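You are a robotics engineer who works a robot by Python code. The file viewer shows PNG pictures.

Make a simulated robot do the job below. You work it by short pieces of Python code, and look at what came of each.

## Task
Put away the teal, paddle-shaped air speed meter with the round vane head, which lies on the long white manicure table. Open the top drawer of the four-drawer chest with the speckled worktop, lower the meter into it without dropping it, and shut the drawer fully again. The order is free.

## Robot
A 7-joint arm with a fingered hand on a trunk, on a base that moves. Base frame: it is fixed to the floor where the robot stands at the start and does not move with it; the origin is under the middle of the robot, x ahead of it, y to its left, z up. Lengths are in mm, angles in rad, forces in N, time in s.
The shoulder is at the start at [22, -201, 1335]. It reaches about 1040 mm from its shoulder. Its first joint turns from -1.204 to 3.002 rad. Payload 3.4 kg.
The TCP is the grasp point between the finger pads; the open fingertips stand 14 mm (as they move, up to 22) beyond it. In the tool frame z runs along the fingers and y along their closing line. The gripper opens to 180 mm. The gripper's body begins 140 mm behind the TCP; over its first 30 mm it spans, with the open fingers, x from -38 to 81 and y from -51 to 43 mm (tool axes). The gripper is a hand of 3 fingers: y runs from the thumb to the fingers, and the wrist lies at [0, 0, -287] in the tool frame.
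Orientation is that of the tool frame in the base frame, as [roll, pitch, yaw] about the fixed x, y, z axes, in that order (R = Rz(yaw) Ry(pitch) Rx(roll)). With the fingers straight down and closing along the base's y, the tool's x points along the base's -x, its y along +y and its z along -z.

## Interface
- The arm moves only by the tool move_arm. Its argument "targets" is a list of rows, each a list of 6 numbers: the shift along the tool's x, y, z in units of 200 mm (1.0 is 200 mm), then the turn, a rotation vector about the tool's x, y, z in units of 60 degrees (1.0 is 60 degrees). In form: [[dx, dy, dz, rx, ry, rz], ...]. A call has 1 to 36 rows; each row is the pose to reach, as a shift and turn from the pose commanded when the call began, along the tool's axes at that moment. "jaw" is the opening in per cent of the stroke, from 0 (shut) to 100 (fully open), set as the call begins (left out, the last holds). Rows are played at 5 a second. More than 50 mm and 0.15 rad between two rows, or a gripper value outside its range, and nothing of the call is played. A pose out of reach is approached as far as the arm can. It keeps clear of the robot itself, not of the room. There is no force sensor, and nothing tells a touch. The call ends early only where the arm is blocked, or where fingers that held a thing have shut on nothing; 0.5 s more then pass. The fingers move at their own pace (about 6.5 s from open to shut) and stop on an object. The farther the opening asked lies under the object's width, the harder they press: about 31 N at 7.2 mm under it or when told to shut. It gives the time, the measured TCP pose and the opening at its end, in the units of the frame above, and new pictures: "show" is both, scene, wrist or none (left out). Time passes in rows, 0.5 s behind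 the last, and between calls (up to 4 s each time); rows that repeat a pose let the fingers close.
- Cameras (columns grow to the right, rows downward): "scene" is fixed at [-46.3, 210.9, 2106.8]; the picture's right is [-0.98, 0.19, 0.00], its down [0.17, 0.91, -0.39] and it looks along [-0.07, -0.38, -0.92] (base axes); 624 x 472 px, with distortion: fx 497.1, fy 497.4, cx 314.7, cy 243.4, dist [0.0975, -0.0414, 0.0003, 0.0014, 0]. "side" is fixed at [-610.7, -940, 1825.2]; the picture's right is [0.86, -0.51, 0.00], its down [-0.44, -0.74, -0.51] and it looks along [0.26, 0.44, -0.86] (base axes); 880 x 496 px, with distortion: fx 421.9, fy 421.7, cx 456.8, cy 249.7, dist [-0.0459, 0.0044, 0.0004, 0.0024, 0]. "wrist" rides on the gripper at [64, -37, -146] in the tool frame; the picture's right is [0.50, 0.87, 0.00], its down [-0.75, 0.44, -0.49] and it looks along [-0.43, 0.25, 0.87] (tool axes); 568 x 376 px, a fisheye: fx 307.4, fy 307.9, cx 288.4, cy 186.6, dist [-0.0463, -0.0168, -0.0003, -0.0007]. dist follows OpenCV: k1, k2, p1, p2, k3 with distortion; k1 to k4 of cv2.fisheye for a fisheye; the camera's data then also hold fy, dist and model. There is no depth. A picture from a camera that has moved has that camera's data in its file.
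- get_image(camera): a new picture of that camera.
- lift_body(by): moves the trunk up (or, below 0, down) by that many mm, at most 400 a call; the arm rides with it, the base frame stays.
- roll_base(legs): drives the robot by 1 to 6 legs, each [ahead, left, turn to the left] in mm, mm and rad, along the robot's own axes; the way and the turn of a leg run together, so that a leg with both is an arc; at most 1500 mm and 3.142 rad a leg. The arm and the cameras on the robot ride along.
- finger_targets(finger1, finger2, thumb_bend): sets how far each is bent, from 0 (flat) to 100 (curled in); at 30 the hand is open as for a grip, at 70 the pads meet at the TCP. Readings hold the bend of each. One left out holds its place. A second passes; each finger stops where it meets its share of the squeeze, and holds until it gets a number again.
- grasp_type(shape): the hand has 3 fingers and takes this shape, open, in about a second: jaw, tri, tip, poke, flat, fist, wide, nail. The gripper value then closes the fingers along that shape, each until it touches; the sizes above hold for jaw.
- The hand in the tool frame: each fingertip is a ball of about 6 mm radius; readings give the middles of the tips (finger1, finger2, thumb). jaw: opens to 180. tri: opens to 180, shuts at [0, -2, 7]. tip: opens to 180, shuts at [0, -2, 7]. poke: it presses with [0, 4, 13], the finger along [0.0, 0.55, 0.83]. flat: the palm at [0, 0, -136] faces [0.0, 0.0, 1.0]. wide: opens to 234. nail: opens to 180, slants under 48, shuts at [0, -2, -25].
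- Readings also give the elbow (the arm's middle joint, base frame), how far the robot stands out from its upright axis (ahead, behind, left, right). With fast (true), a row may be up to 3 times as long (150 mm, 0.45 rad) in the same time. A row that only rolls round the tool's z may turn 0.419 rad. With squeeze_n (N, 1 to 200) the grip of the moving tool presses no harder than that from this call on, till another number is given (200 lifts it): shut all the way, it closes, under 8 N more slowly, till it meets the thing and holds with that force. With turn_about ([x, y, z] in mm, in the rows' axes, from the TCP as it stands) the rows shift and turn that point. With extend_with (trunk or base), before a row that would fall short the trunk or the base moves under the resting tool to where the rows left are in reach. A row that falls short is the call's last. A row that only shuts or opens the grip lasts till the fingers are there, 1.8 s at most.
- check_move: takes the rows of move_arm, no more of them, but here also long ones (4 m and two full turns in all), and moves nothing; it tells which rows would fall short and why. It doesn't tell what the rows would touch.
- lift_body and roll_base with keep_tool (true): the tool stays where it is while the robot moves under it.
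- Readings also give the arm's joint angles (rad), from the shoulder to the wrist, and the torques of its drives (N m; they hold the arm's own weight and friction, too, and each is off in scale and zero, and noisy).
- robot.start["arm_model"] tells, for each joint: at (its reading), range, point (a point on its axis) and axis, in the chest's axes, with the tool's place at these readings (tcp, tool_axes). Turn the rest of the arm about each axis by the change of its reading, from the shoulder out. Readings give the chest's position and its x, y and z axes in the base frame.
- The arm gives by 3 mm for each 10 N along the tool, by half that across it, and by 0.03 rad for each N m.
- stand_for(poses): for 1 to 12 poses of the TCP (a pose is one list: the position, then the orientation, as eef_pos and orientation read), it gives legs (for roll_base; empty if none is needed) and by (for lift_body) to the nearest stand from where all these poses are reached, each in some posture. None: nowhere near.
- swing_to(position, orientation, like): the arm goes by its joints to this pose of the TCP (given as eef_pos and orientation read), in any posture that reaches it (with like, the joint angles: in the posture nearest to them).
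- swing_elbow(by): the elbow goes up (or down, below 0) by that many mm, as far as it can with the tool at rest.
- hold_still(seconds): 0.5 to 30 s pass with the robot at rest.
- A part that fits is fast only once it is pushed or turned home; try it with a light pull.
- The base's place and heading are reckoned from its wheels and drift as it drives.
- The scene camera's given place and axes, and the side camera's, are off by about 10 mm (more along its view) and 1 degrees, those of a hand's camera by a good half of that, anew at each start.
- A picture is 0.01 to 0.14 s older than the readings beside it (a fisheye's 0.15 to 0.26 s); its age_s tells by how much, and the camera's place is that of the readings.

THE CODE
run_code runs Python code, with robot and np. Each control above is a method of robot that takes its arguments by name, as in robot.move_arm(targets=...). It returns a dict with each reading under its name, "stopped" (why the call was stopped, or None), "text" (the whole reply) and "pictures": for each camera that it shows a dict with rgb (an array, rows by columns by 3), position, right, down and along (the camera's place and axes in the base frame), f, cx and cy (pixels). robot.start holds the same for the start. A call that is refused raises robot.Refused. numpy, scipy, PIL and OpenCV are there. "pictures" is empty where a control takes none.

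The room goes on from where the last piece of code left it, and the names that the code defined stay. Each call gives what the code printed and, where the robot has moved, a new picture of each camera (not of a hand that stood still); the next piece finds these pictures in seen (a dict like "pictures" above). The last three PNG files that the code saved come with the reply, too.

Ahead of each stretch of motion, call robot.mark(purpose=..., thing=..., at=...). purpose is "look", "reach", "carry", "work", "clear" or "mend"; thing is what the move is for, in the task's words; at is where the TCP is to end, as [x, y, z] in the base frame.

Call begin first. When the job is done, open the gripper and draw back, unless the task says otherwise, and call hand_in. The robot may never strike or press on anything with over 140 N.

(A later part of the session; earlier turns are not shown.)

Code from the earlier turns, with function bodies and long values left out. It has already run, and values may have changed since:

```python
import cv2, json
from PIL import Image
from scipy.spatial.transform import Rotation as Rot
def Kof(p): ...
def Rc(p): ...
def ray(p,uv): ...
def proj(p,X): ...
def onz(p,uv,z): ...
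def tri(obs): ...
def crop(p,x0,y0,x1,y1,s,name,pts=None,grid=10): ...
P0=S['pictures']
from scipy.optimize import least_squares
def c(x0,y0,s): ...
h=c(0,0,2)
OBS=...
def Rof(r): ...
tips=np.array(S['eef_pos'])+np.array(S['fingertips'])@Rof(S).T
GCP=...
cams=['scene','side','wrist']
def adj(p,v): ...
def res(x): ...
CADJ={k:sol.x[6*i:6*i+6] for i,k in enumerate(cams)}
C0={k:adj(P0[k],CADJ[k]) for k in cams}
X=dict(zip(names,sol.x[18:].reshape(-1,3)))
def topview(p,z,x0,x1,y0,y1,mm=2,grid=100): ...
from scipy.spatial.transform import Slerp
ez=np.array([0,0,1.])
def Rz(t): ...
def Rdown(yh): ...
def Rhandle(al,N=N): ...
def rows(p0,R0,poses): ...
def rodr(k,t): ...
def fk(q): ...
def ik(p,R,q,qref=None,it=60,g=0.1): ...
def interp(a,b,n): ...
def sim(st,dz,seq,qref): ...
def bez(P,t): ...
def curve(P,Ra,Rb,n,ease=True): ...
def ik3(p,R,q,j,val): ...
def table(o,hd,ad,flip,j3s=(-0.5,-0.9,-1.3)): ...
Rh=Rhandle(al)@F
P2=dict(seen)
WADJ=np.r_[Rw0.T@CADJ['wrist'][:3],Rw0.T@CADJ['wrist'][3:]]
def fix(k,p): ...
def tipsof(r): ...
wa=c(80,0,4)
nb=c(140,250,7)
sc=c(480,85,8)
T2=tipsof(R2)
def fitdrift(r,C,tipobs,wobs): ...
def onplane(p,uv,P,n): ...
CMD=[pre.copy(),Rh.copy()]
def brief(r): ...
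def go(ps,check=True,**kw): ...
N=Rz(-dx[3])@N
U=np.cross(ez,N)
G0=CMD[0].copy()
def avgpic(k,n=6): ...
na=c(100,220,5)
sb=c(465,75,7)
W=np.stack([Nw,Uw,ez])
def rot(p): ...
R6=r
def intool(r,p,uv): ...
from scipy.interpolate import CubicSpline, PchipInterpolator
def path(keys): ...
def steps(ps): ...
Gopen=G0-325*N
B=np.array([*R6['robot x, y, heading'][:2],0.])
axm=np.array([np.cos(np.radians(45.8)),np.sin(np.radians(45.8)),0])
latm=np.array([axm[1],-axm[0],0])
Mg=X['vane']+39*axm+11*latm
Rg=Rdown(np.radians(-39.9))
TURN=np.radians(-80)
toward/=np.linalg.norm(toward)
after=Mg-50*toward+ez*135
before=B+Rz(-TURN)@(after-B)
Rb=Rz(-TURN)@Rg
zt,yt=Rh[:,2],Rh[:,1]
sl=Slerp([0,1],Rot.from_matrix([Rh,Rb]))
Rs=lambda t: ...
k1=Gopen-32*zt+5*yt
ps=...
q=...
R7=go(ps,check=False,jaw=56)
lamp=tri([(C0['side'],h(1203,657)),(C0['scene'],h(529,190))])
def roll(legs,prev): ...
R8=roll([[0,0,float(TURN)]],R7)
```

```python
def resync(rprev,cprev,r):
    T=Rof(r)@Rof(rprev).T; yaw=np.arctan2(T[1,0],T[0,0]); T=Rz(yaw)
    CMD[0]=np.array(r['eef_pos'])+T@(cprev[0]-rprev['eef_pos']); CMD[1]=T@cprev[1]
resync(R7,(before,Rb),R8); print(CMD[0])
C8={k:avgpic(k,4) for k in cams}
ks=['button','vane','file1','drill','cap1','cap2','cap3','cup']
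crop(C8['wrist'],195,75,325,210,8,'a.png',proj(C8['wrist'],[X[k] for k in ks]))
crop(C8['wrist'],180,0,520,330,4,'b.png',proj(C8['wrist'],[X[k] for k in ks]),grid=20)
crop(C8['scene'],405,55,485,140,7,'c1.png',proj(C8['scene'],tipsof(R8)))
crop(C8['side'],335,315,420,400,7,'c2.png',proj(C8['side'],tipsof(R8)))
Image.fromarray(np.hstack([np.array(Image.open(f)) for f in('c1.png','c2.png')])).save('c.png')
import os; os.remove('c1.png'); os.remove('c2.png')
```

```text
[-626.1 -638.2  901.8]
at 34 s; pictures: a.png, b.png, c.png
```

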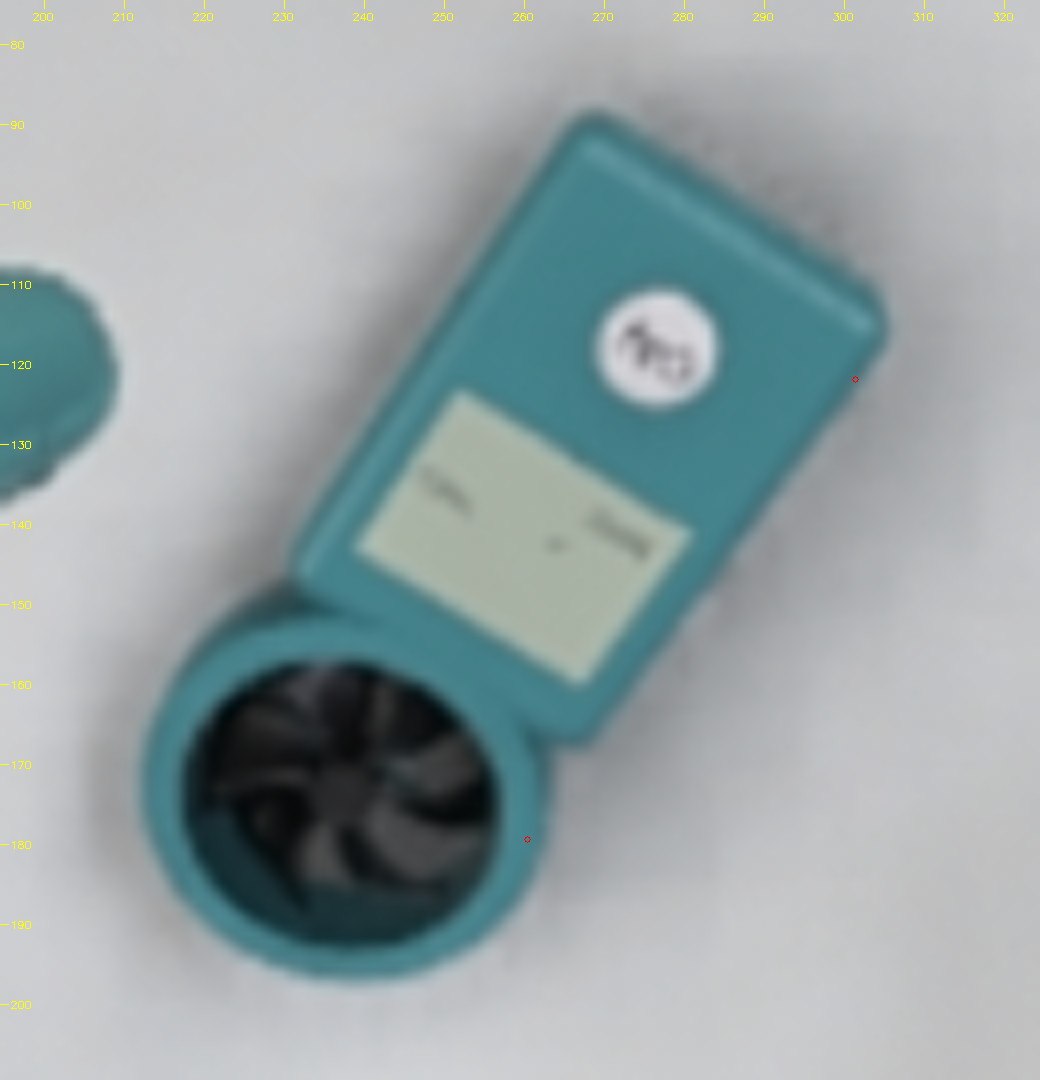

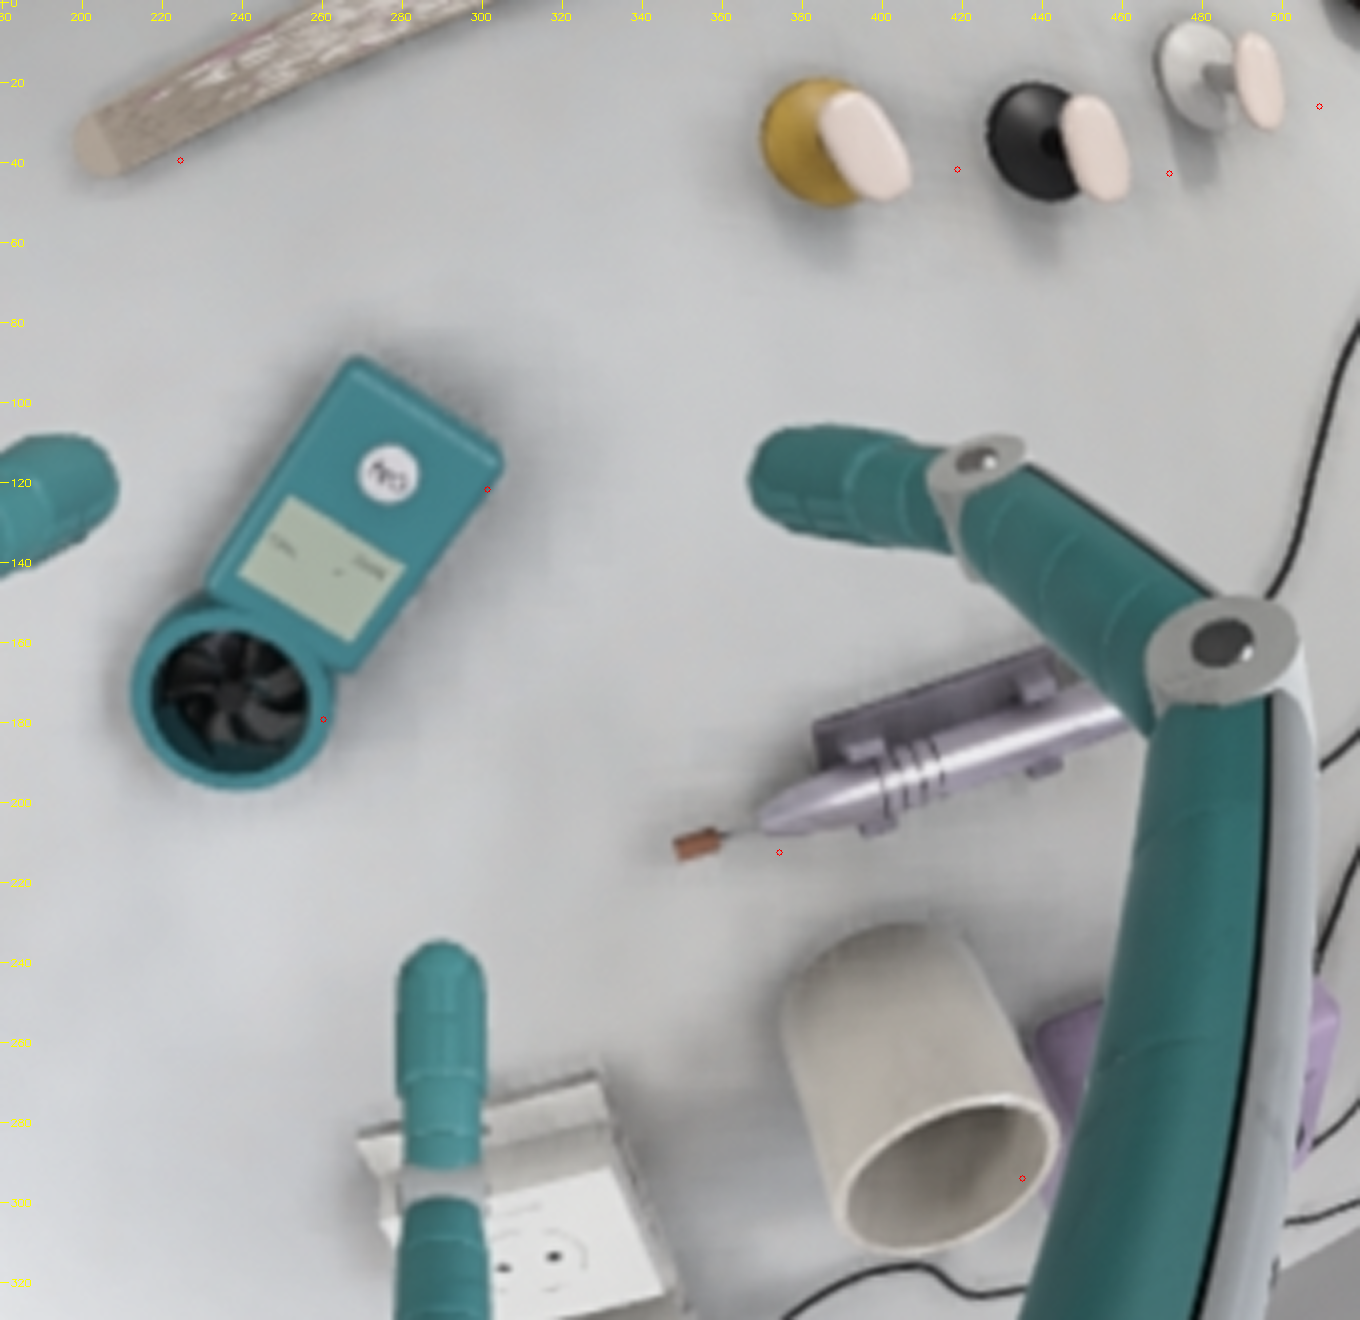

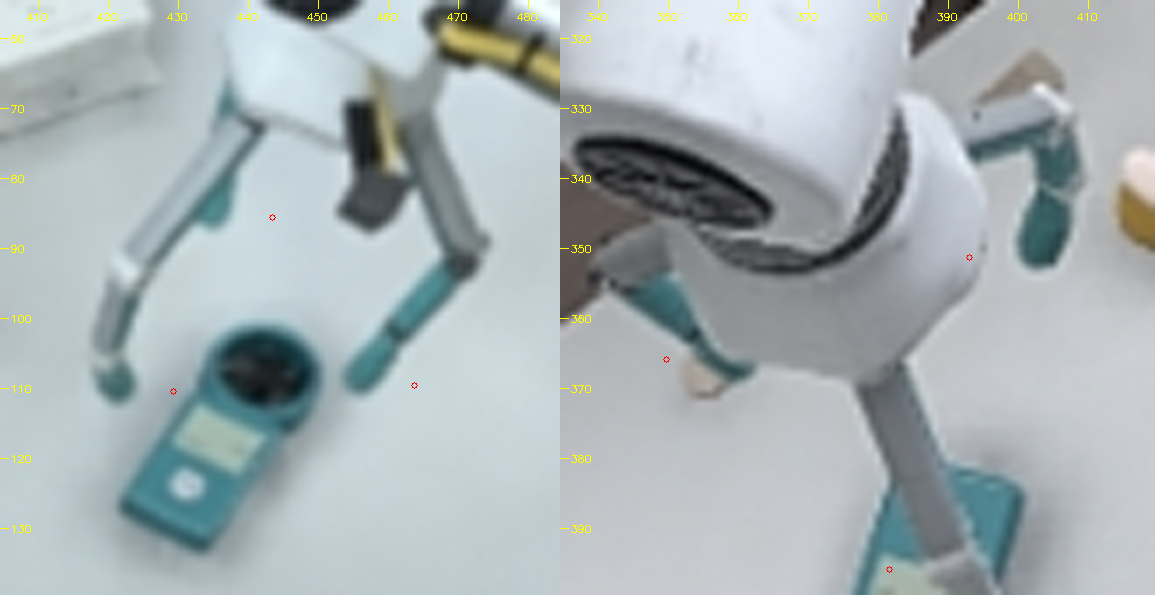

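```python
w8=c(195,75,8); w8b=c(180,0,4); n8=c(405,55,7); s8=c(335,315,7); s14=c(355,370,14)
RAW={'scene':P0['scene'],'side':P0['side'],'w0':P0['wrist'],'w2':P2['wrist'],'w8':robot.get_image(camera='wrist')['pictures']['wrist']}
VIEWSTAND={'w0':0,'w2':1,'w8':2}
OB={k:{('w0' if c_=='wrist' else c_):uv for c_,uv in o.items()} for k,o in OBS.items()}
for k,uv in {'h1-':wa(662,694),'h1+':wa(1024,82),'h2-':wa(433,477),'h4-':wa(186,233),'top_-y':wa(641,1280),'btip':wa(1325,463)}.items(): OB[k]['w2']=uv
for k,uv in {'button':w8(657,349),'vane':w8(341,803),'drill':w8b(697,844),'cap1':w8b(866,144),'cap2':w8b(1096,147),'cap3':w8b(1260,80),'cup':w8b(946,1174),'file1':w8b(88,148)}.items(): OB[k]['w8']=uv
OB['button']['side']=s14(487,261); OB['vane']['side']=s14(351,704); OB['vane']['scene']=n8(264,368); OB['button']['scene']=n8(186,486)
OB['d1']=dict(w8=w8(459,387),side=s14(366,337)); OB['d2']=dict(w8=w8(696,532),side=s14(553,390)); OB['d3']=dict(w8=w8(580,689),side=s14(503,535)); OB['d4']=dict(w8=w8(352,547),side=s14(317,486))
TIPOBS=[(0,c_,tips[i],uv) for c_,i,uv in GCP if c_!='wrist']
TIPOBS+=[(1,k,T2[i],uv) for k,i,uv in [('scene',1,nb(146,353)),('scene',0,nb(274,775)),('side',0,sc(425,157)),('side',1,sc(722,362)),('side',2,sc(395,551))]]
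T8=tipsof(R8)
TIPOBS+=[(2,k,T8[i],uv) for k,i,uv in [('scene',0,n8(118,388)),('scene',1,n8(214,213)),('scene',2,n8(360,379)),('side',0,s8(1039-560,249))]]
def BA(nst):
    nm=list(OB); Xi=np.array([X[k] if k in X else onz(C0['side'],OB[k]['side'],767) for k in nm])
    n0=18+4*nst
    def unpack(x):
        D=[np.zeros(4)]+list(x[18:n0].reshape(-1,4))
        C={'scene':adj(RAW['scene'],x[:6]),'side':adj(RAW['side'],x[6:12])}
        for v,s in VIEWSTAND.items():
            R=Rc(RAW[v]); q=adj(RAW[v],np.r_[R@x[12:15],R@x[15:18]]); d=D[s]
            q=adj(q,np.r_[Rz(d[3])@(q['position']-B)+B+d[:3]-q['position'],0,0,d[3]]); C[v]=q
        return C,D,dict(zip(nm,x[n0:].reshape(-1,3)))
    def f(x):
        C,D,Y=unpack(x); r=[]
        for v in C:
            kk=[k for k in nm if v in OB[k]]
            r+=list(((proj(C[v],[Y[k] for k in kk])-[OB[k][v] for k in kk])/(.8 if v[0]=='w' else .5)).ravel())
        for s,k,P,uv in TIPOBS: r+=list((proj(C[k],Rz(D[s][3])@(P-B)+B+D[s][:3])[0]-uv)/.6)
        for c_,i,uv in GCP:
            if c_=='wrist': r+=list((proj(C['w0'],tips[i])[0]-uv)/2)
        r+=list(x[:3]/8)+list(x[3:6]/.012)+list(x[6:9]/8)+list(x[9:12]/.012)+list(x[12:15]/5)+list(x[15:18]/.007)
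        for d in D[1:]: r+=list(d/[15,15,1,.03])
        for j in '234':
            for s in '+-': r+=list((Y['h'+j+s]-Y['h1'+s])[:2])
        for j in '1234': r.append((Y['h'+j+'+'][2]-Y['h'+j+'-'][2])/.5)
        r+=[Y['top_-y'][2]-Y['top_+y'][2],Y['top_-y'][2]-Y['top_back'][2],Y['file1'][2]-Y['file2'][2],Y['bot-'][2]-Y['bot+'][2]]+[(Y['d1'][2]-Y[k][2])/.3 for k in('d2','d3','d4')]
        return np.array(r)
    x0=np.r_[CADJ['scene'],CADJ['side'],WADJ,np.zeros(4*nst),Xi.ravel()]
    s=least_squares(f,x0,x_scale=np.r_[np.tile([10,10,10,.01,.01,.01],3),np.tile([10,10,10,.01],nst),np.ones(Xi.size)*10])
    print('cost',s.cost,np.abs(s.fun).max()); return (s.x,)+unpack(s.x)
xs,CB,D,Y=BA(2)
for i in range(3): print(xs[6*i:6*i+3],np.degrees(xs[6*i+3:6*i+6]).round(2).tolist())
print('old wadj',WADJ[:3],np.degrees(WADJ[3:]))
for d in D: print(d[:3],np.degrees(d[3]))
def mkO(d): return lambda p:Rz(-d[3])@(np.array(p,float)-B-d[:3])+B
O2=mkO(D[2])
for k in ['button','vane','d1','d2','d3','d4','file1','file2','h1-','h1+','top_-y']: print(k,Y[k],O2(Y[k]))
```

```text
cost 33.218242681020605 2.29540578489366
[-1.2 -7.   6.9] [0.99, 0.26, -1.06]
[11.8 -1.3 -4.3] [0.23, 0.06, -0.25]
[ 1.4  0.9 -5.2] [0.17, -0.37, 0.53]
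old wadj [ 0.6  0.5 -3.4] [ 0.1 -0.3  0.3]
[0. 0. 0.] 0.0
[ 4.6 -0.5  0.5] -0.04742222473251812
[11.6 -2.4 -0. ] 0.8097187097746653
button [-619.9 -649.6  769.3] [-640.3 -643.   769.3]
vane [-672.9 -703.   767.8] [-694.1 -695.6  767.8]
d1 [-644.3 -650.   768.5] [-664.8 -643.1  768.5]
d2 [-620.  -674.2  768.5] [-640.7 -667.6  768.5]
d3 [-638.4 -692.   768.5] [-659.4 -685.1  768.5]
d4 [-662.3 -667.9  768.5] [-683.  -660.7  768.5]
file1 [-676.7 -555.2  753.3] [-695.8 -547.8  753.3]
file2 [-510.4 -513.9  753.4] [-528.9 -508.8  753.5]
h1- [ 367.9 -219.5  700.1] [ 353.4 -226.9  700.1]
h1+ [333.2 -21.6 699.9] [321.5 -28.5 699.9]
top_-y [ 409.3 -412.   800.1] [ 392.1 -420.   800.1]
at 34 s; pictures: none, as the robot has not moved
```

```python
CADJ['scene']=xs[:6]; CADJ['side']=xs[6:12]; WADJ=xs[12:18]; X=Y
def hp(im):
    g=cv2.cvtColor(im,cv2.COLOR_RGB2GRAY).astype(float)[30:-10,60:-10]; return cv2.GaussianBlur(g,(0,0),2)-cv2.GaussianBlur(g,(0,0),12)
for nm,box in dict(cable=(-330,-80,-680,-520),file=(-720,-480,-590,-490)).items():
    zs=np.arange(744,760,.5); sc_=[]
    for z in zs:
        A,Bb=[hp(topview(CB[k],z,*box,mm=.5,grid=10000)) for k in('scene','side')]; sc_.append((A*Bb).sum()/np.sqrt((A*A).sum()*(Bb*Bb).sum()))
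    print(nm,zs[np.argmax(sc_)],max(sc_))
W8=fix('wrist',RAW['w8'])
vane=onz(W8,w8(341,803),768); btn=onz(W8,w8(657,349),769.3)
ds=[onz(W8,OB[k]['w8'],768.5) for k in('d1','d2','d3','d4')]
ang=np.arctan2(*(btn-vane)[[1,0]]); print(vane,btn,np.degrees(ang),np.linalg.norm(btn-vane))
axm=np.array([np.cos(ang),np.sin(ang),0]); latm=np.array([axm[1],-axm[0],0])
Wm=np.stack([axm,-latm,ez]); q=dict(W8); q['position']=Wm@(W8['position']-[vane[0],vane[1],0])
for k in('right','down','along'): q[k]=Wm@W8[k]
Image.fromarray(topview(q,768,-50,120,-60,60,mm=.15,grid=10)).save('a.png')
```

```text
cable 752.0 0.9084066396309387
file 752.0 0.5825959554536793
[-693.9 -695.2  768. ] [-640.4 -643.2  769.3] 44.160846508090046 74.646548812146
at 34 s; pictures: a.png
```

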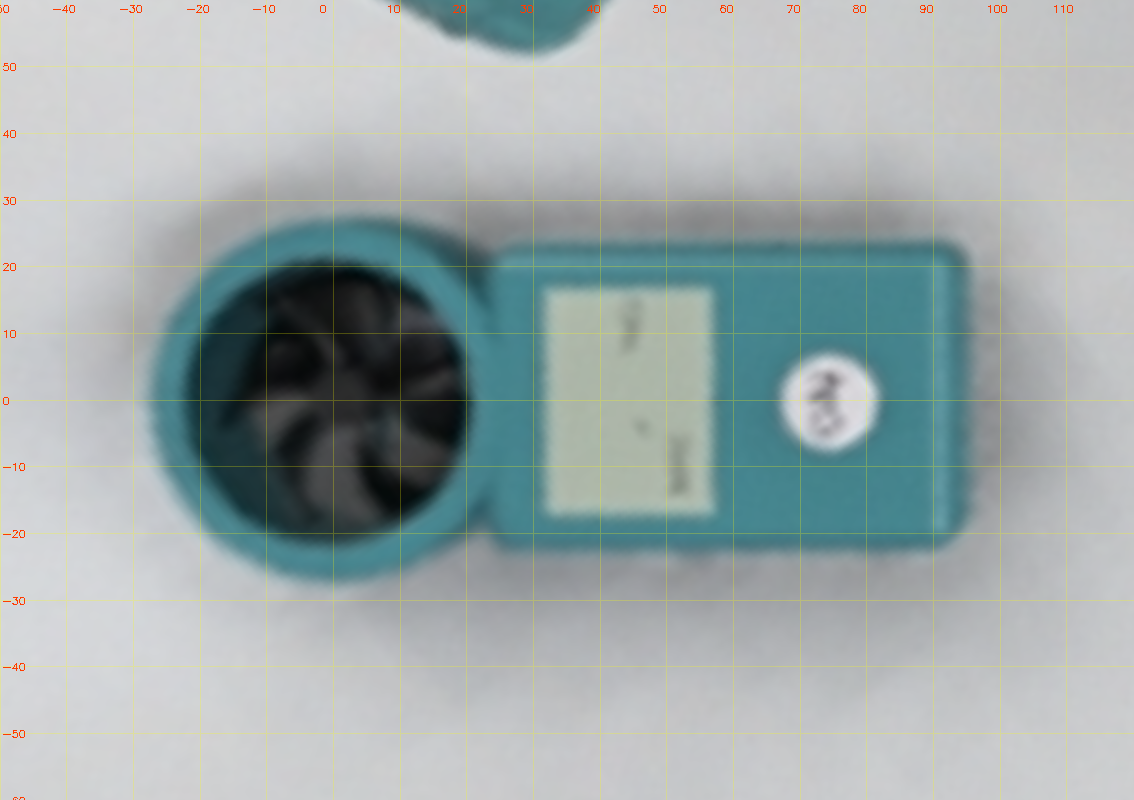

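```python
def tilt(R,t): return R@Rot.from_rotvec([-t,0,0]).as_matrix()
Rg=tilt(Rdown(ang+np.radians(3.7-90)),np.radians(3)); assert Rg[2,1]>0
tipc=vane+38*axm+10.9*latm; tipc[2]=759.8
Mg=tipc-7*Rg[:,2]
robot.mark(purpose="reach",thing="air speed meter",at=Mg.round().tolist())
sl=Slerp([0,1],Rot.from_matrix([CMD[1],Rg])); ts=np.linspace(0,1,13)[1:]; ts=3*ts**2-2*ts**3
R9=go([(bez([CMD[0],Mg+ez*90,Mg+ez*50,Mg],t),sl(min(1,1.4*t)).as_matrix()) for t in ts])
C9={k:fix(k,robot.get_image(camera=k)['pictures'][k]) for k in cams}
crop(C9['wrist'],170,40,420,290,4,'a.png',proj(C9['wrist'],[vane,btn,*ds,*tipsof(R9)]),grid=20)
```

```text
every row is in reach
stopped None
time 36.9
eef_pos [-661.0, -676.3, 767.6]
orientation [3.091, 0.0, 0.837]
grip_width 101.2
bend [48.0, 48.0, 47.0]
fingertips [[49.6, 29.5, 7.4], [-49.7, 28.9, 6.6], [0.7, -57.3, 6.5]]
joint angles [0.728, 0.812, -0.934, 1.325, 1.059, -1.351, -0.302]
joint torques [17.9, 8.44, 7.2, 3.8, -0.96, -0.02, -0.01]
elbow [-764.2, -316.9, 1135.8]
robot x, y, heading [-345.4, -14.3, -1.418]
["joints allow a turn about the tool's z of: [4.189, -2.793]"]
err [-1.7 -0.   0.8]
at 37 s; pictures: scene, wrist, side, a.png
```

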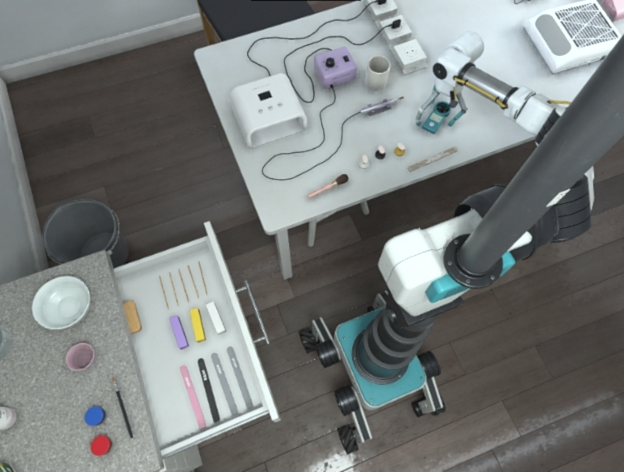

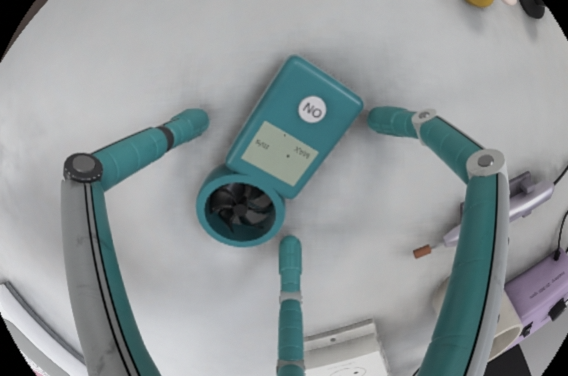

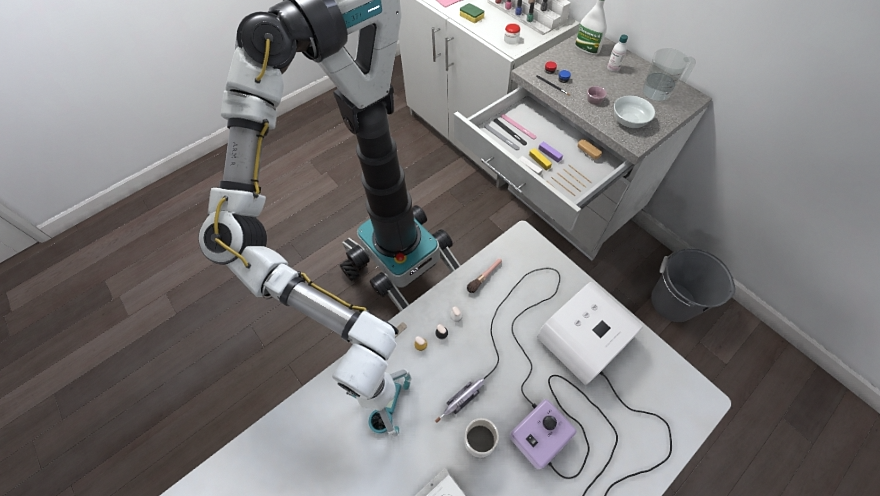

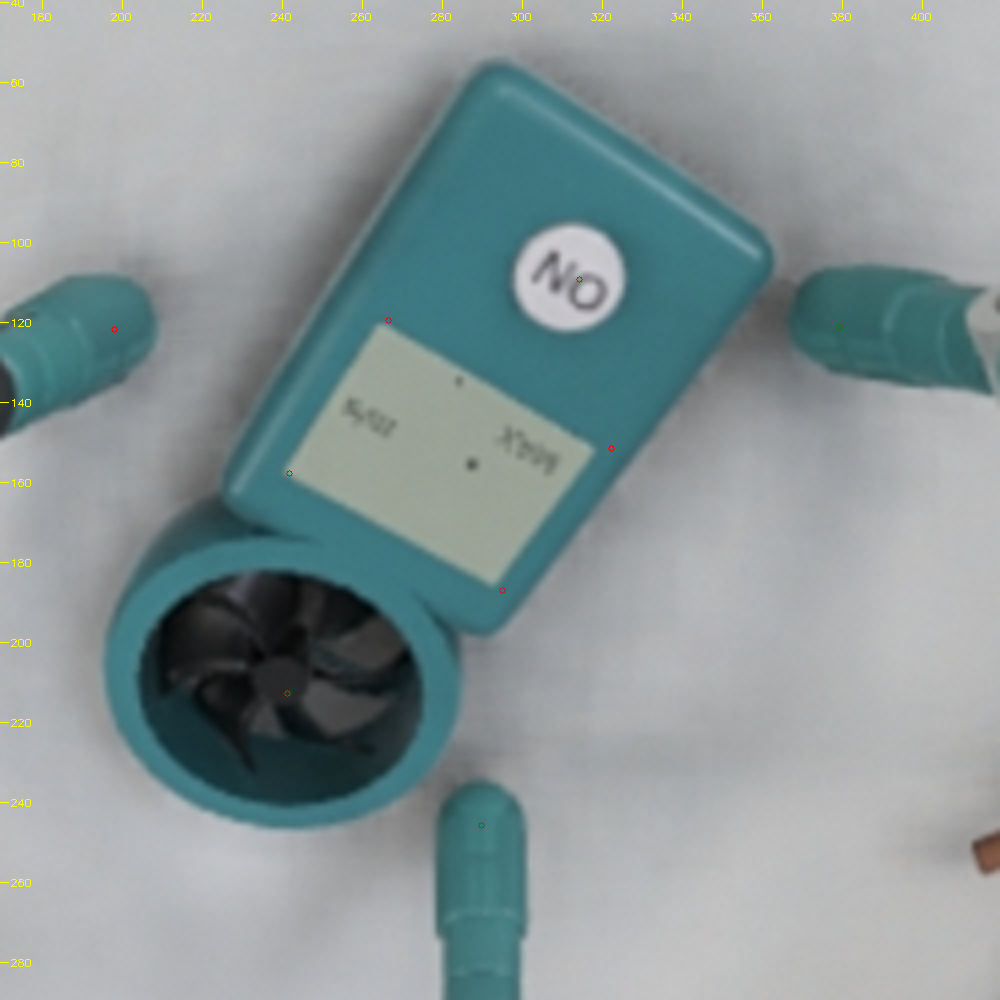

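```python
w9=c(170,40,4)
for k,uv in dict(d1=(380,321),d2=(598,450),d3=(497,591),d4=(282,474),button=(569,277)).items():
    print(k,*tri([(W8,OB[k]['w8']),(C9['wrist'],w9(*uv))]))
print(tri([(W8,OB['drill']['w8']),(C9['wrist'],(421.8,251.5))]),O2(Y['drill']))
print(tipsof(R9))
crop(C9['scene'],405,80,480,140,8,'c1.png',proj(C9['scene'],[Rz(D[2][3])@(p-B)+B+D[2][:3] for p in tipsof(R9)]))
```

```text
d1 [-667.4 -647.1  755.2] [0.1, 0.1]
d2 [-641.7 -671.   759.7] [0.4, 0.4]
d3 [-660.  -686.7  765.7] [0.2, 0.2]
d4 [-684.6 -662.4  763.8] [0.5, 0.5]
button [-641.2 -645.5  760.5] [0.2, 0.2]
(array([-577.2, -767.6,  763.1]), [0.3, 0.3]) [-577.2 -766.   764.8]
[[-605.6 -659.4  761.7]
 [-672.6 -732.8  762.5]
 [-702.8 -637.7  758.2]]
at 37 s; pictures: c1.png
```

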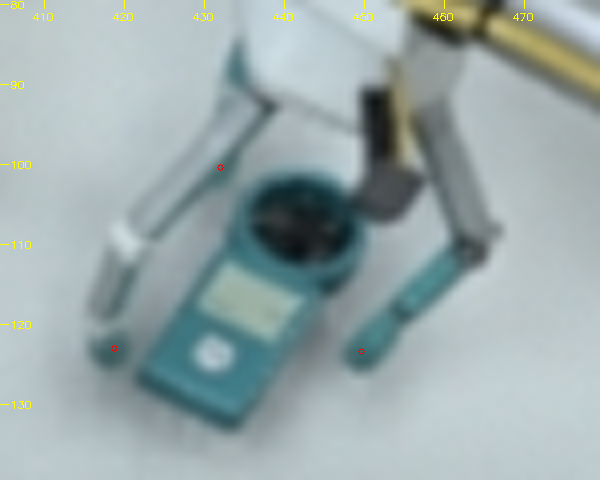

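```python
Mg2=Mg-2*ez
robot.mark(purpose="reach",thing="air speed meter",at=Mg2.round().tolist())
R10=go([(Mg-ez*d,Rg) for d in (.7,1.4,2,2,2,2,2,2)],check=False,jaw=0,squeeze_n=15)
```

```text
stopped None
time 43.2
eef_pos [-661.5, -676.3, 765.7]
orientation [3.095, 0.002, 0.838]
grip_width 49.0
bend [71.0, 69.0, 50.0]
fingertips [[-2.2, 6.4, 5.1], [-10.1, 5.2, 2.5], [0.1, -50.0, 7.0]]
joint angles [0.73, 0.806, -0.937, 1.316, 1.056, -1.351, -0.304]
joint torques [18.24, 7.69, 7.02, 3.66, -0.7, 0.19, 0.03]
elbow [-761.2, -315.3, 1133.5]
robot x, y, heading [-345.4, -14.3, -1.418]
["joints allow a turn about the tool's z of: [4.189, -2.793]"]
err [-2.2 -0.   0.9]
at 43 s; pictures: scene, wrist, side
```

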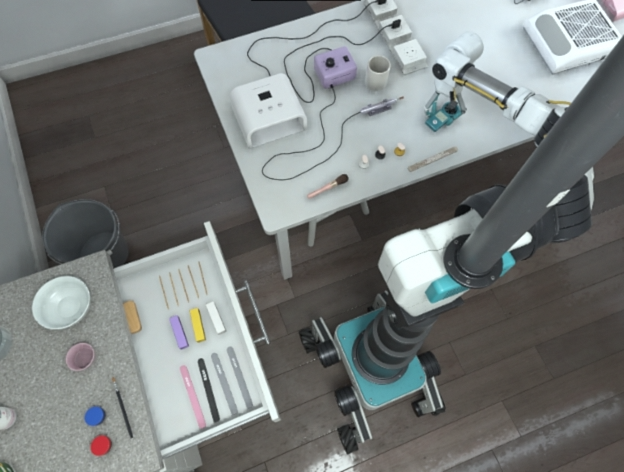

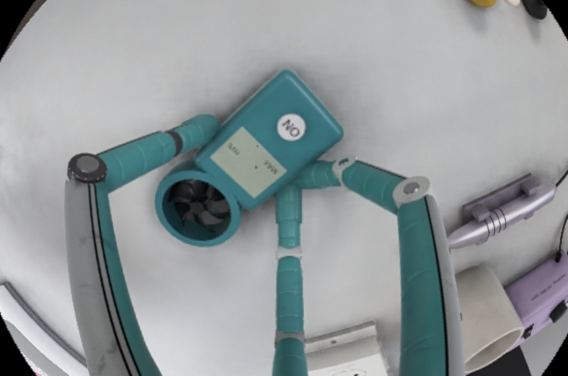

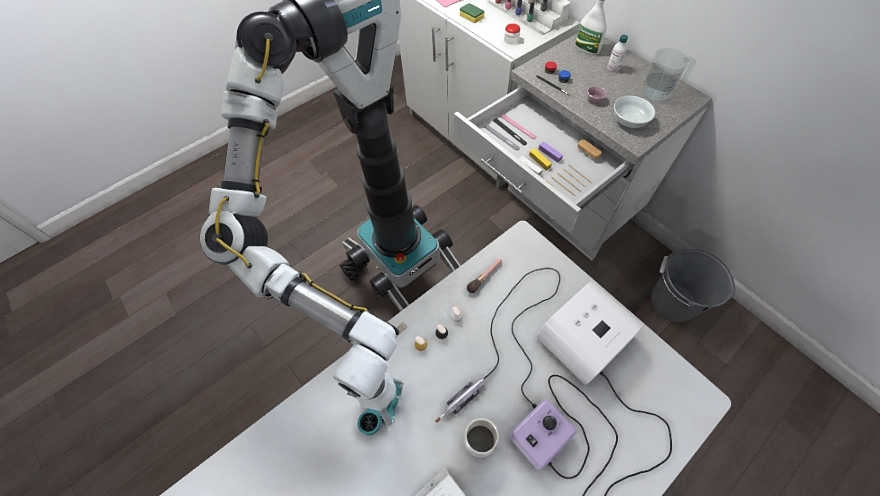

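```python
C10={k:avgpic(k,3) for k in cams}
def feats(p,guess=None):
    im=p['rgb'].astype(float); hsv=cv2.cvtColor(p['rgb'],cv2.COLOR_RGB2HSV)
    teal=((im[...,1]-im[...,0]>25)&(im[...,2]-im[...,0]>20)).astype(np.uint8)
    n,lab,st,cen=cv2.connectedComponentsWithStats(1-teal,connectivity=4)
    return [(st[i,4],cen[i].round(1).tolist(),im[lab==i].mean(0).round().tolist()) for i in range(1,n) if 300<st[i,4]<6000]
print(feats(C10['wrist']))
crop(C10['wrist'],145,55,365,260,5,'a.png',proj(C10['wrist'],tipsof(R10)))
crop(C10['side'],335,360,425,450,9,'b.png')
crop(C10['scene'],405,80,480,140,9,'c.png')
```

```text
[(np.int32(639), [290.8, 126.7], [162.0, 165.0, 170.0]), (np.int32(2676), [247.6, 162.6], [140.0, 150.0, 139.0]), (np.int32(3084), [196.9, 208.5], [26.0, 34.0, 36.0])]
at 43 s; pictures: a.png, b.png, c.png
```

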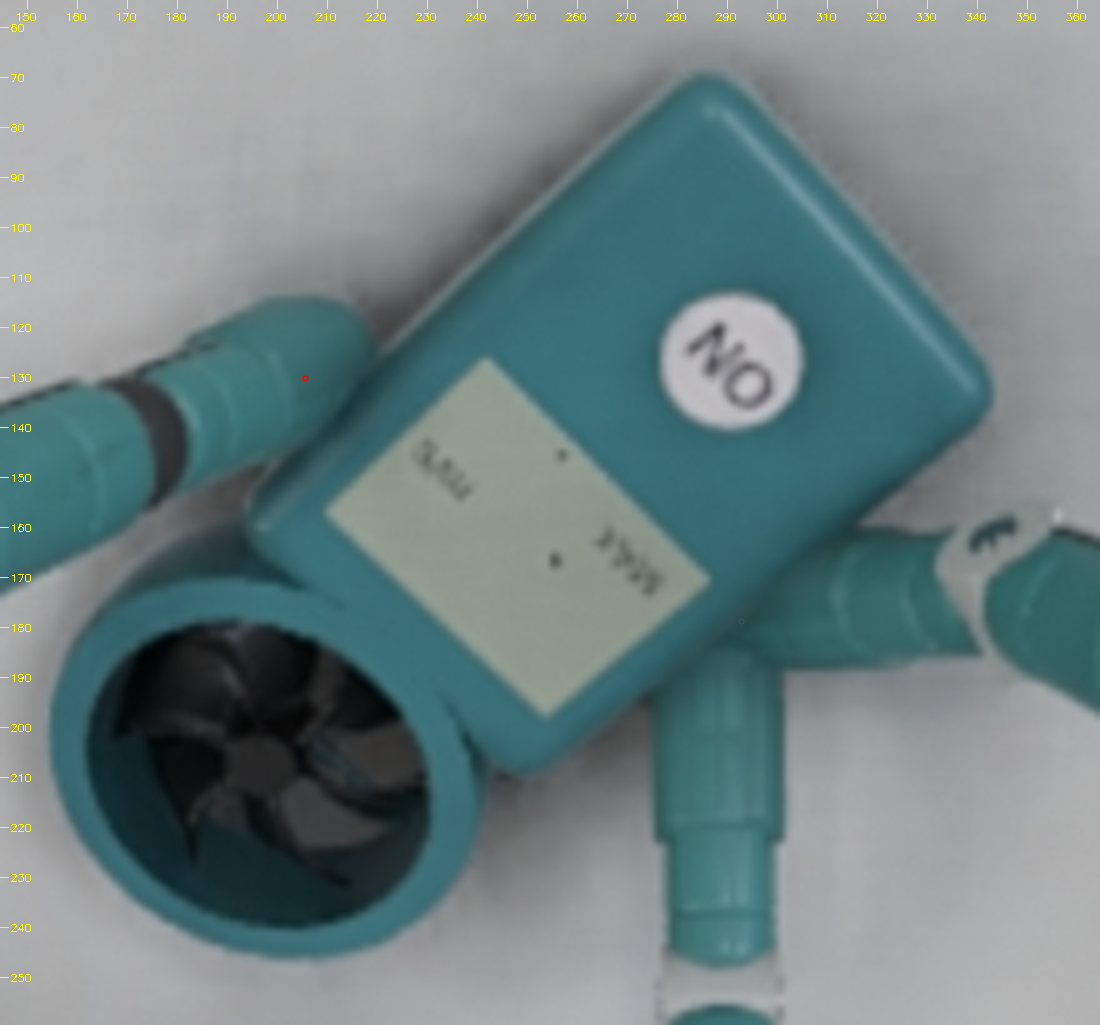

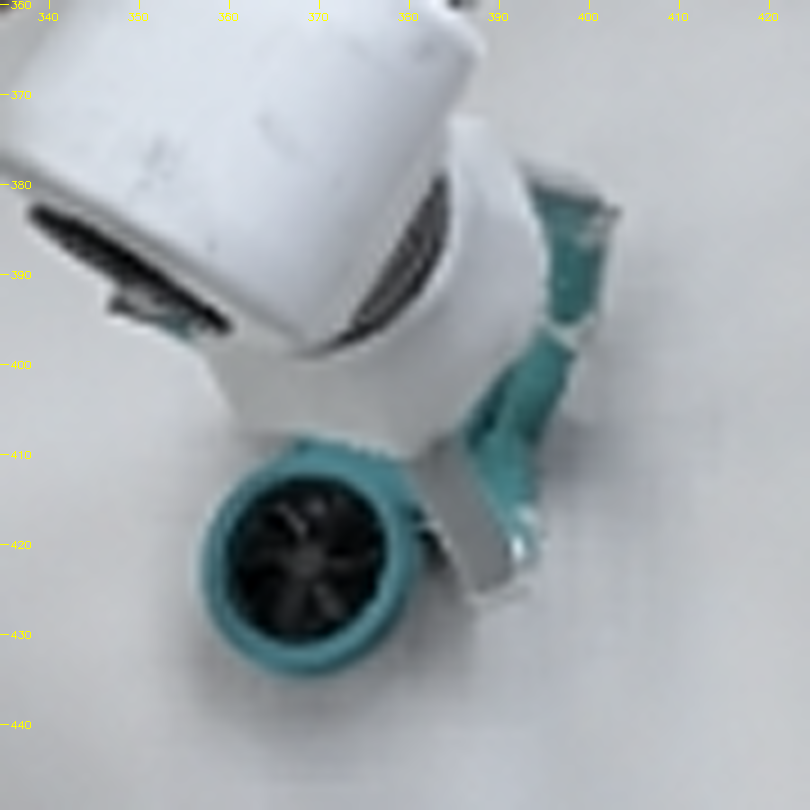

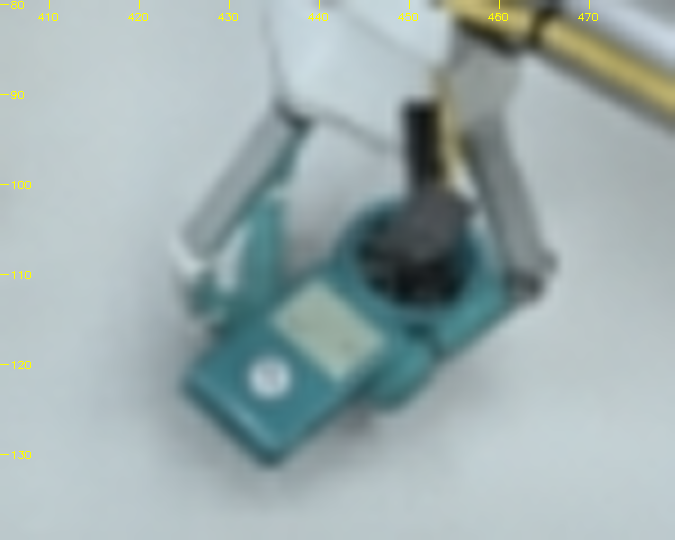

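```python
w10=c(145,55,5)
f9=feats(C9['wrist']); print(f9)
# model (origin: vane centre on the top face; x toward the button), from the close picture on the table
obs9=[w9(380,321),w9(598,450),w9(497,591),w9(282,474),w9(569,277),w9(282,686)]
P9=np.array([onz(C9['wrist'],uv,z) for uv,z in zip(obs9,[767.3]*4+[768.2,767])])
e=P9[4]-P9[5]; e[2]=0; e/=np.linalg.norm(e); MOD=(P9-P9[5])@np.stack([e,np.cross(ez,e),ez],1); print(MOD)
def mpose(p,obs,R0_,t0):
    def f(x): return (proj(p,MOD@(Rot.from_rotvec(x[3:]).as_matrix()@R0_).T+t0+x[:3])-obs).ravel()
    s=least_squares(f,np.zeros(6),x_scale=[1,1,1,.01,.01,.01]); print('res',np.abs(s.fun).max())
    return Rot.from_rotvec(s.x[3:]).as_matrix()@R0_,t0+s.x[:3]
obs10=np.array([w10(486,356),w10(713,578),w10(547,719),w10(323,510),w10(732,361),w10(260,772)])
Rm,tm=mpose(C10['wrist'],obs10,Rz(.5),P9[5]); print(tm,Rot.from_matrix(Rm).as_euler('xyz',degrees=True))
print('tips in meter frame',(tipsof(R10)-tm)@Rm)
```

```text
[(np.int32(604), [311.7, 108.9], [175.0, 177.0, 182.0]), (np.int32(2617), [279.0, 153.6], [150.0, 161.0, 149.0]), (np.int32(2886), [241.3, 209.6], [32.0, 39.0, 41.0])]
[[ 56.   16.7   0.3]
 [ 56.1 -17.3   0.3]
 [ 30.7 -18.    0.3]
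 [ 30.7  16.7   0.3]
 [ 73.9  -0.    1.2]
 [  0.    0.    0. ]]
res 0.40934925701517955
[-717.  -684.1  767.9] [-1.8  0.5 28.7]
tips in meter frame [[ 52.6 -26.6  -7.4]
 [ 44.7 -28.   -4.9]
 [ 36.2  27.4 -10.3]]
at 43 s; pictures: none, as the robot has not moved
```

```python
Rt10=Rof(R10); p10=np.array(R10['eef_pos'])
Rm_t=Rt10.T@Rm; tm_t=Rt10.T@(tm-p10)
robot.mark(purpose="carry",thing="air speed meter",at=[312,-46,688])
R11=go([(Mg2+ez*d,Rg) for d in (2,7,14,22)],check=False)
print(feats(robot.get_image(camera='wrist')['pictures']['wrist'])); print(feats(C10['wrist']))
```

```text
stopped None
time 44.6
eef_pos [-660.8, -675.2, 785.9]
orientation [3.091, -0.001, 0.837]
grip_width 49.0
bend [71.0, 69.0, 50.0]
fingertips [[-2.2, 6.4, 5.1], [-10.1, 5.2, 2.5], [0.1, -50.0, 7.0]]
joint angles [0.737, 0.834, -0.92, 1.37, 1.068, -1.386, -0.286]
joint torques [19.19, 9.28, 7.29, 4.03, -0.85, -0.19, -0.02]
elbow [-768.6, -313.9, 1142.3]
robot x, y, heading [-345.4, -14.3, -1.418]
["joints allow a turn about the tool's z of: [4.363, -2.793]"]
err [-1.5  1.1 -0.9]
[(np.int32(622), [290.9, 125.8], [176.0, 178.0, 184.0]), (np.int32(2695), [247.9, 162.1], [150.0, 160.0, 148.0]), (np.int32(3037), [197.3, 208.4], [40.0, 47.0, 49.0])]
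[(np.int32(639), [290.8, 126.7], [162.0, 165.0, 170.0]), (np.int32(2676), [247.6, 162.6], [140.0, 150.0, 139.0]), (np.int32(3084), [196.9, 208.5], [26.0, 34.0, 36.0])]
at 45 s; pictures: scene, wrist, side
```

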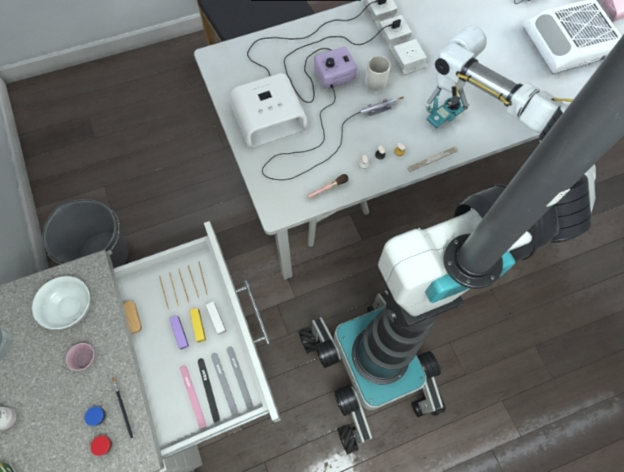

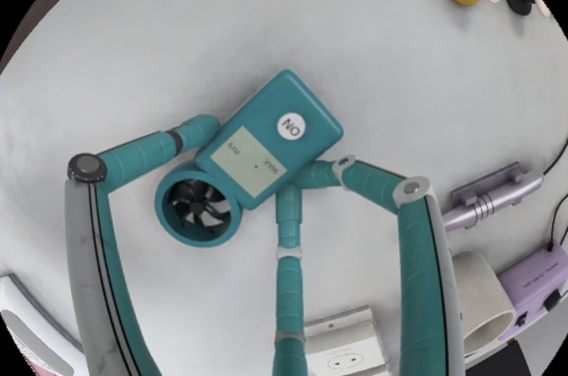

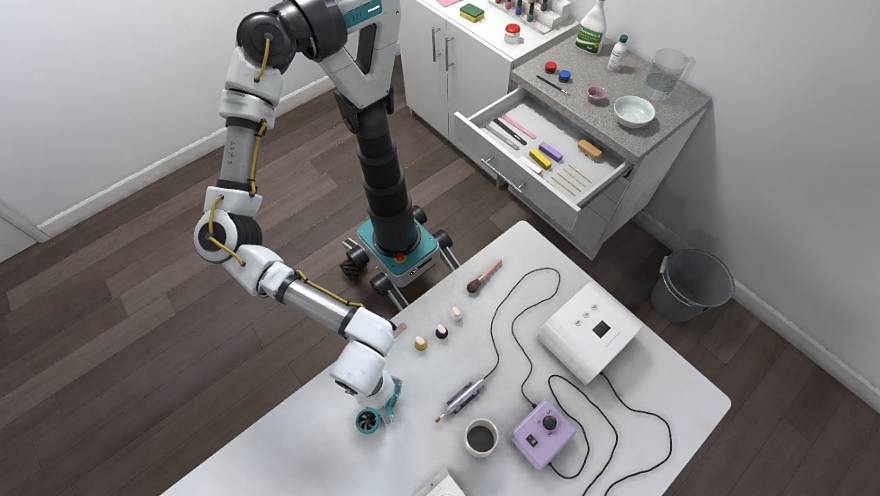

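```python
hv=X['h1+']-X['h1-']; tv=X['top_+y']-X['top_-y']; print(np.degrees(np.arctan2(-hv[0],hv[1])),np.degrees(np.arctan2(-tv[0],tv[1])))
a=np.radians(9.95); Nw=np.array([np.cos(a),np.sin(a),0]); Uw=np.cross(ez,Nw); W=np.stack([Nw,Uw,ez])
print('worktop',W@X['top_-y'],W@X['top_+y'],'handle',W@X['h1-'],W@X['h1+'])
for nm,(pa,pb) in dict(pink=((262,797),(597,367)),black=((351,762),(535,406)),s1=((194,502),(832,548)),s3e=((252,295),(926,728)),purple=((242,618),(714,448))).items():
    p,e=tri([(CB['scene'],na(*pa)),(CB['side'],sb(*pb))]); print(nm,W@p,e)
def hp2(im):
    g=im.astype(float)[40:-10,70:-10]; return (cv2.GaussianBlur(g,(0,0),2)-cv2.GaussianBlur(g,(0,0),12))
for nm,box in dict(files=(135,270,-135,60),sticks=(130,260,-400,-275)).items():
    zs=np.arange(666,684,.5); sc_=[]
    for z in zs:
        A,Bb=[hp2(topview(rot(C10[k]),z,*box,mm=.5,grid=10000)) for k in('scene','side')]; sc_.append((A*Bb).sum()/np.sqrt((A*A).sum()*(Bb*Bb).sum()))
    print(nm,zs[np.argmax(sc_)],max(sc_))
EDGE=(W@X['top_-y'])[0]*.35+(W@X['top_+y'])[0]*.65
def handpts(rs):
    out=[]
    for r_,th in zip(rs,np.radians([30,150,-90])):
        xr=[4,32,57,96]
        J=np.array([[35,-136],[np.interp(r_,xr,[56,71.5,79,81]),np.interp(r_,xr,[-60,-65,-69,-72])],[np.interp(r_,xr,[24,45,63,88]),-21],[r_,7]])
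        for A,Bb in zip(J,J[1:]):
            for t in np.linspace(0,1,12): q=A+(Bb-A)*t; out.append([q[0]*np.cos(th),q[0]*np.sin(th),q[1],9.5])
    for z in (-150,-170): out.append([0,0,z,48])
    out.append([64,-37,-150,22])
    return np.array(out)
MP=np.array([[27*np.cos(t),27*np.sin(t),z] for t in np.linspace(0,2*np.pi,24) for z in(0,-18)]+[[x,y,z] for x in(24,93) for y in(-22.5,22.5) for z in(0,-18)])
def dtop(P):  # distance of world points to the worktop
    Q=P@W.T; return np.hypot(np.maximum(EDGE-Q[:,0],0),np.maximum(np.maximum(765-Q[:,2],Q[:,2]-800),0))
def clear(p,R,rs,meter=True):
    hp_=handpts(rs); d=(dtop(hp_[:,:3]@R.T+p)-hp_[:,3]).min()
    Mw=(MP@Rm_t.T+tm_t)@R.T+p
    return round(d,1),round(dtop(Mw).min(),1),round(Mw[:,2].min(),1),round((Mw@Nw).min(),1),round((Mw@Nw).max(),1)
tt=np.array(R10['fingertips']); fm=(tt[0]+tt[1])/2; pin_t=(fm+tt[2])/2; pax_t=(fm-tt[2])/np.linalg.norm(fm-tt[2])
print('pinch height at pick',(p10+Rt10@pin_t)[2]-750)
Rflat=Rz(np.radians(9.95+180-28.7))@Rt10
FLOOR=673
for tau in (10,14,18):
    pax=Rflat@pax_t; Rp=Rot.from_rotvec(-np.radians(tau)*pax).as_matrix()@Rflat
    pin=W.T@[311,-100,FLOOR+9]; Pp=pin-Rp@pin_t
    print(tau,W@Rp[:,2]*100,W@Pp,clear(Pp,Rp,[4,11,50]),clear(Pp,Rp,[28,18,60]))
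```

```text
9.950787754760382 9.806746181691151
worktop [ 331.9 -476.6  800.1] [333.4 116.6 800. ] handle [ 324.4 -279.7  700.1] [324.4 -78.9 699.9]
pink [ 331.2 -115.7  676.5] [0.2, 0.2]
black [ 281.3 -115.   677.9] [0.4, 0.4]
s1 [ 324.6 -290.2  677. ] [0.8, 0.8]
s3e [ 263.5 -401.4  676.5] [0.7, 0.7]
purple [ 313.  -210.2  696.5] [0.9, 0.9]
files 676.5 0.870156434786813
sticks 674.5 0.9308952300747639
pinch height at pick 9.28259801887748
10 [ 15.6   8.2 -98.4] [300.3 -80.5 687.4] (np.float64(-3.6), np.float64(62.3), np.float64(661.9), np.float64(259.6), np.float64(380.8)) (np.float64(-5.8), np.float64(62.3), np.float64(661.9), np.float64(259.6), np.float64(380.8))
14 [ 22.3   9.6 -97. ] [300.1 -80.5 687. ] (np.float64(0.2), np.float64(57.8), np.float64(658.3), np.float64(259.7), np.float64(380.5)) (np.float64(-2.8), np.float64(57.8), np.float64(658.3), np.float64(259.7), np.float64(380.5))
18 [ 28.8  10.9 -95.1] [299.9 -80.4 686.5] (np.float64(4.0), np.float64(53.5), np.float64(654.9), np.float64(260.1), np.float64(379.8)) (np.float64(1.5), np.float64(53.5), np.float64(654.9), np.float64(260.1), np.float64(379.8))
at 45 s; pictures: none, as the robot has not moved
```

```python
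FLOOR=672.5
Rflat=Rz(np.radians(9.95+180+5-28.7))@Rt10
pax=Rflat@pax_t; Rp=Rot.from_rotvec(-np.radians(12)*pax).as_matrix()@Rflat
pin=W.T@[298,-158,FLOOR+9]; Pp=pin-Rp@pin_t
for d in ([0,0,0],[0,0,20],[-3,0,42],[-20,0,48],[-40,0,60],[-60,0,90],[-70,0,130],[-75,0,190]):
    print(d,clear(Pp+W.T@d,Rp,[4,11,50]),clear(Pp+W.T@d,Rp,[28,18,60])[0])
above=Pp+W.T@[-78,0,180]; print(Pp,above)
Bn=np.array([*R11['robot x, y, heading'][:2],0.]); Bw=Rz(D[2][3])@(Bn-B)+B+D[2][:3]
TURN2=np.radians(83)
Tq=Rz(-TURN2-D[2][3])
bef=Bn+Tq@(above-Bw); Rbef=Tq@Rp; print(Bw,bef)
sl=Slerp([0,1],Rot.from_matrix([CMD[1],Rbef])); ts=np.linspace(0,1,21)[1:]; ts=3*ts**2-2*ts**3
ps=[(bez([CMD[0],CMD[0]+ez*95,(CMD[0]+bef)/2+ez*45,bef],t),sl(t).as_matrix()) for t in ts]
print(steps(ps)); print(robot.check_move(targets=rows(CMD[0],CMD[1],ps))['text'])
q=np.array(R11['joint angles']); Tc=np.array(R11['chest axes']).T; oc=np.array(R11['chest position'])
for i,(p,R) in enumerate(ps):
    q,e=ik(Tc.T@(p-oc),Tc.T@R,q)
    if i%2: print(i+1,p,q.round(2).tolist(),round(e,3))
pp=Bn+Tq@(Pp-Bw)
print(robot.check_move(targets=rows(CMD[0],CMD[1],ps+[(pp+ez*45,Rbef),(pp,Rbef)]))['text'])
print(ik(Tc.T@(pp-oc),Tc.T@Rbef,q))
```

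```text
[0, 0, 0] (np.float64(15.3), np.float64(60.6), np.float64(659.6), np.float64(245.2), np.float64(367.8)) 12.8
[0, 0, 20] (np.float64(14.3), np.float64(40.6), np.float64(679.6), np.float64(245.2), np.float64(367.8)) 12.3
[-3, 0, 42] (np.float64(17.3), np.float64(18.6), np.float64(701.6), np.float64(242.2), np.float64(364.8)) 15.4
[-20, 0, 48] (np.float64(34.7), np.float64(12.6), np.float64(707.6), np.float64(225.2), np.float64(347.8)) 33.0
[-40, 0, 60] (np.float64(56.7), np.float64(8.9), np.float64(719.6), np.float64(205.2), np.float64(327.8)) 55.0
[-60, 0, 90] (np.float64(76.7), np.float64(25.1), np.float64(749.6), np.float64(185.2), np.float64(307.8)) 72.7
[-70, 0, 130] (np.float64(87.1), np.float64(38.6), np.float64(789.6), np.float64(175.2), np.float64(297.8)) 83.1
[-75, 0, 190] (np.float64(112.8), np.float64(85.9), np.float64(849.6), np.float64(170.2), np.float64(292.8)) 109.3
[305.3 -88.  686.7] [ 228.5 -101.5  866.7]
[-333.9  -16.8   -0. ] [-369.  -582.5  866.7]
(np.float64(28.9152459857723), 0.10705147101908141)
every row is in reach
fingertips at the last pose, as now bent (base frame): [[-363.0, -579.0, 861.0], [-360.0, -586.0, 866.0], [-408.0, -614.0, 859.0]]
2 [-659.  -676.2  794.5] [0.74, 0.84, -0.92, 1.37, 1.08, -1.38, -0.33] 0.0
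4 [-654.8 -674.8  813.1] [0.75, 0.88, -0.92, 1.44, 1.09, -1.4, -0.4] 0.0
6 [-640.5 -670.2  834.8] [0.76, 0.91, -0.93, 1.53, 1.1, -1.41, -0.5] 0.0
8 [-611.7 -660.9  852.9] [0.76, 0.93, -0.94, 1.64, 1.1, -1.42, -0.6] 0.0
10 [-568.6 -647.   864.3] [0.77, 0.92, -0.97, 1.75, 1.08, -1.43, -0.7] 0.0
12 [-516.  -630.   869.1] [0.78, 0.89, -1.01, 1.84, 1.04, -1.44, -0.78] 0.0
14 [-461.6 -612.4  869.6] [0.79, 0.84, -1.07, 1.91, 0.99, -1.45, -0.86] 0.0
16 [-414.1 -597.1  868.3] [0.8, 0.77, -1.12, 1.94, 0.95, -1.45, -0.93] 0.0
18 [-381.2 -586.5  867.1] [0.82, 0.73, -1.15, 1.95, 0.93, -1.46, -0.97] 0.0
20 [-369.  -582.5  866.7] [0.82, 0.71, -1.17, 1.95, 0.92, -1.46, -0.99] 0.0
every row is in reach
fingertips at the last pose, as now bent (base frame): [[-341.0, -654.0, 682.0], [-338.0, -661.0, 686.0], [-386.0, -689.0, 679.0]]
(array([ 0.8,  0.4, -1.3,  1.3,  0.8, -1.1, -1.3]), np.float64(2.0861622624646148e-05))
at 45 s; pictures: scene, wrist, side
```

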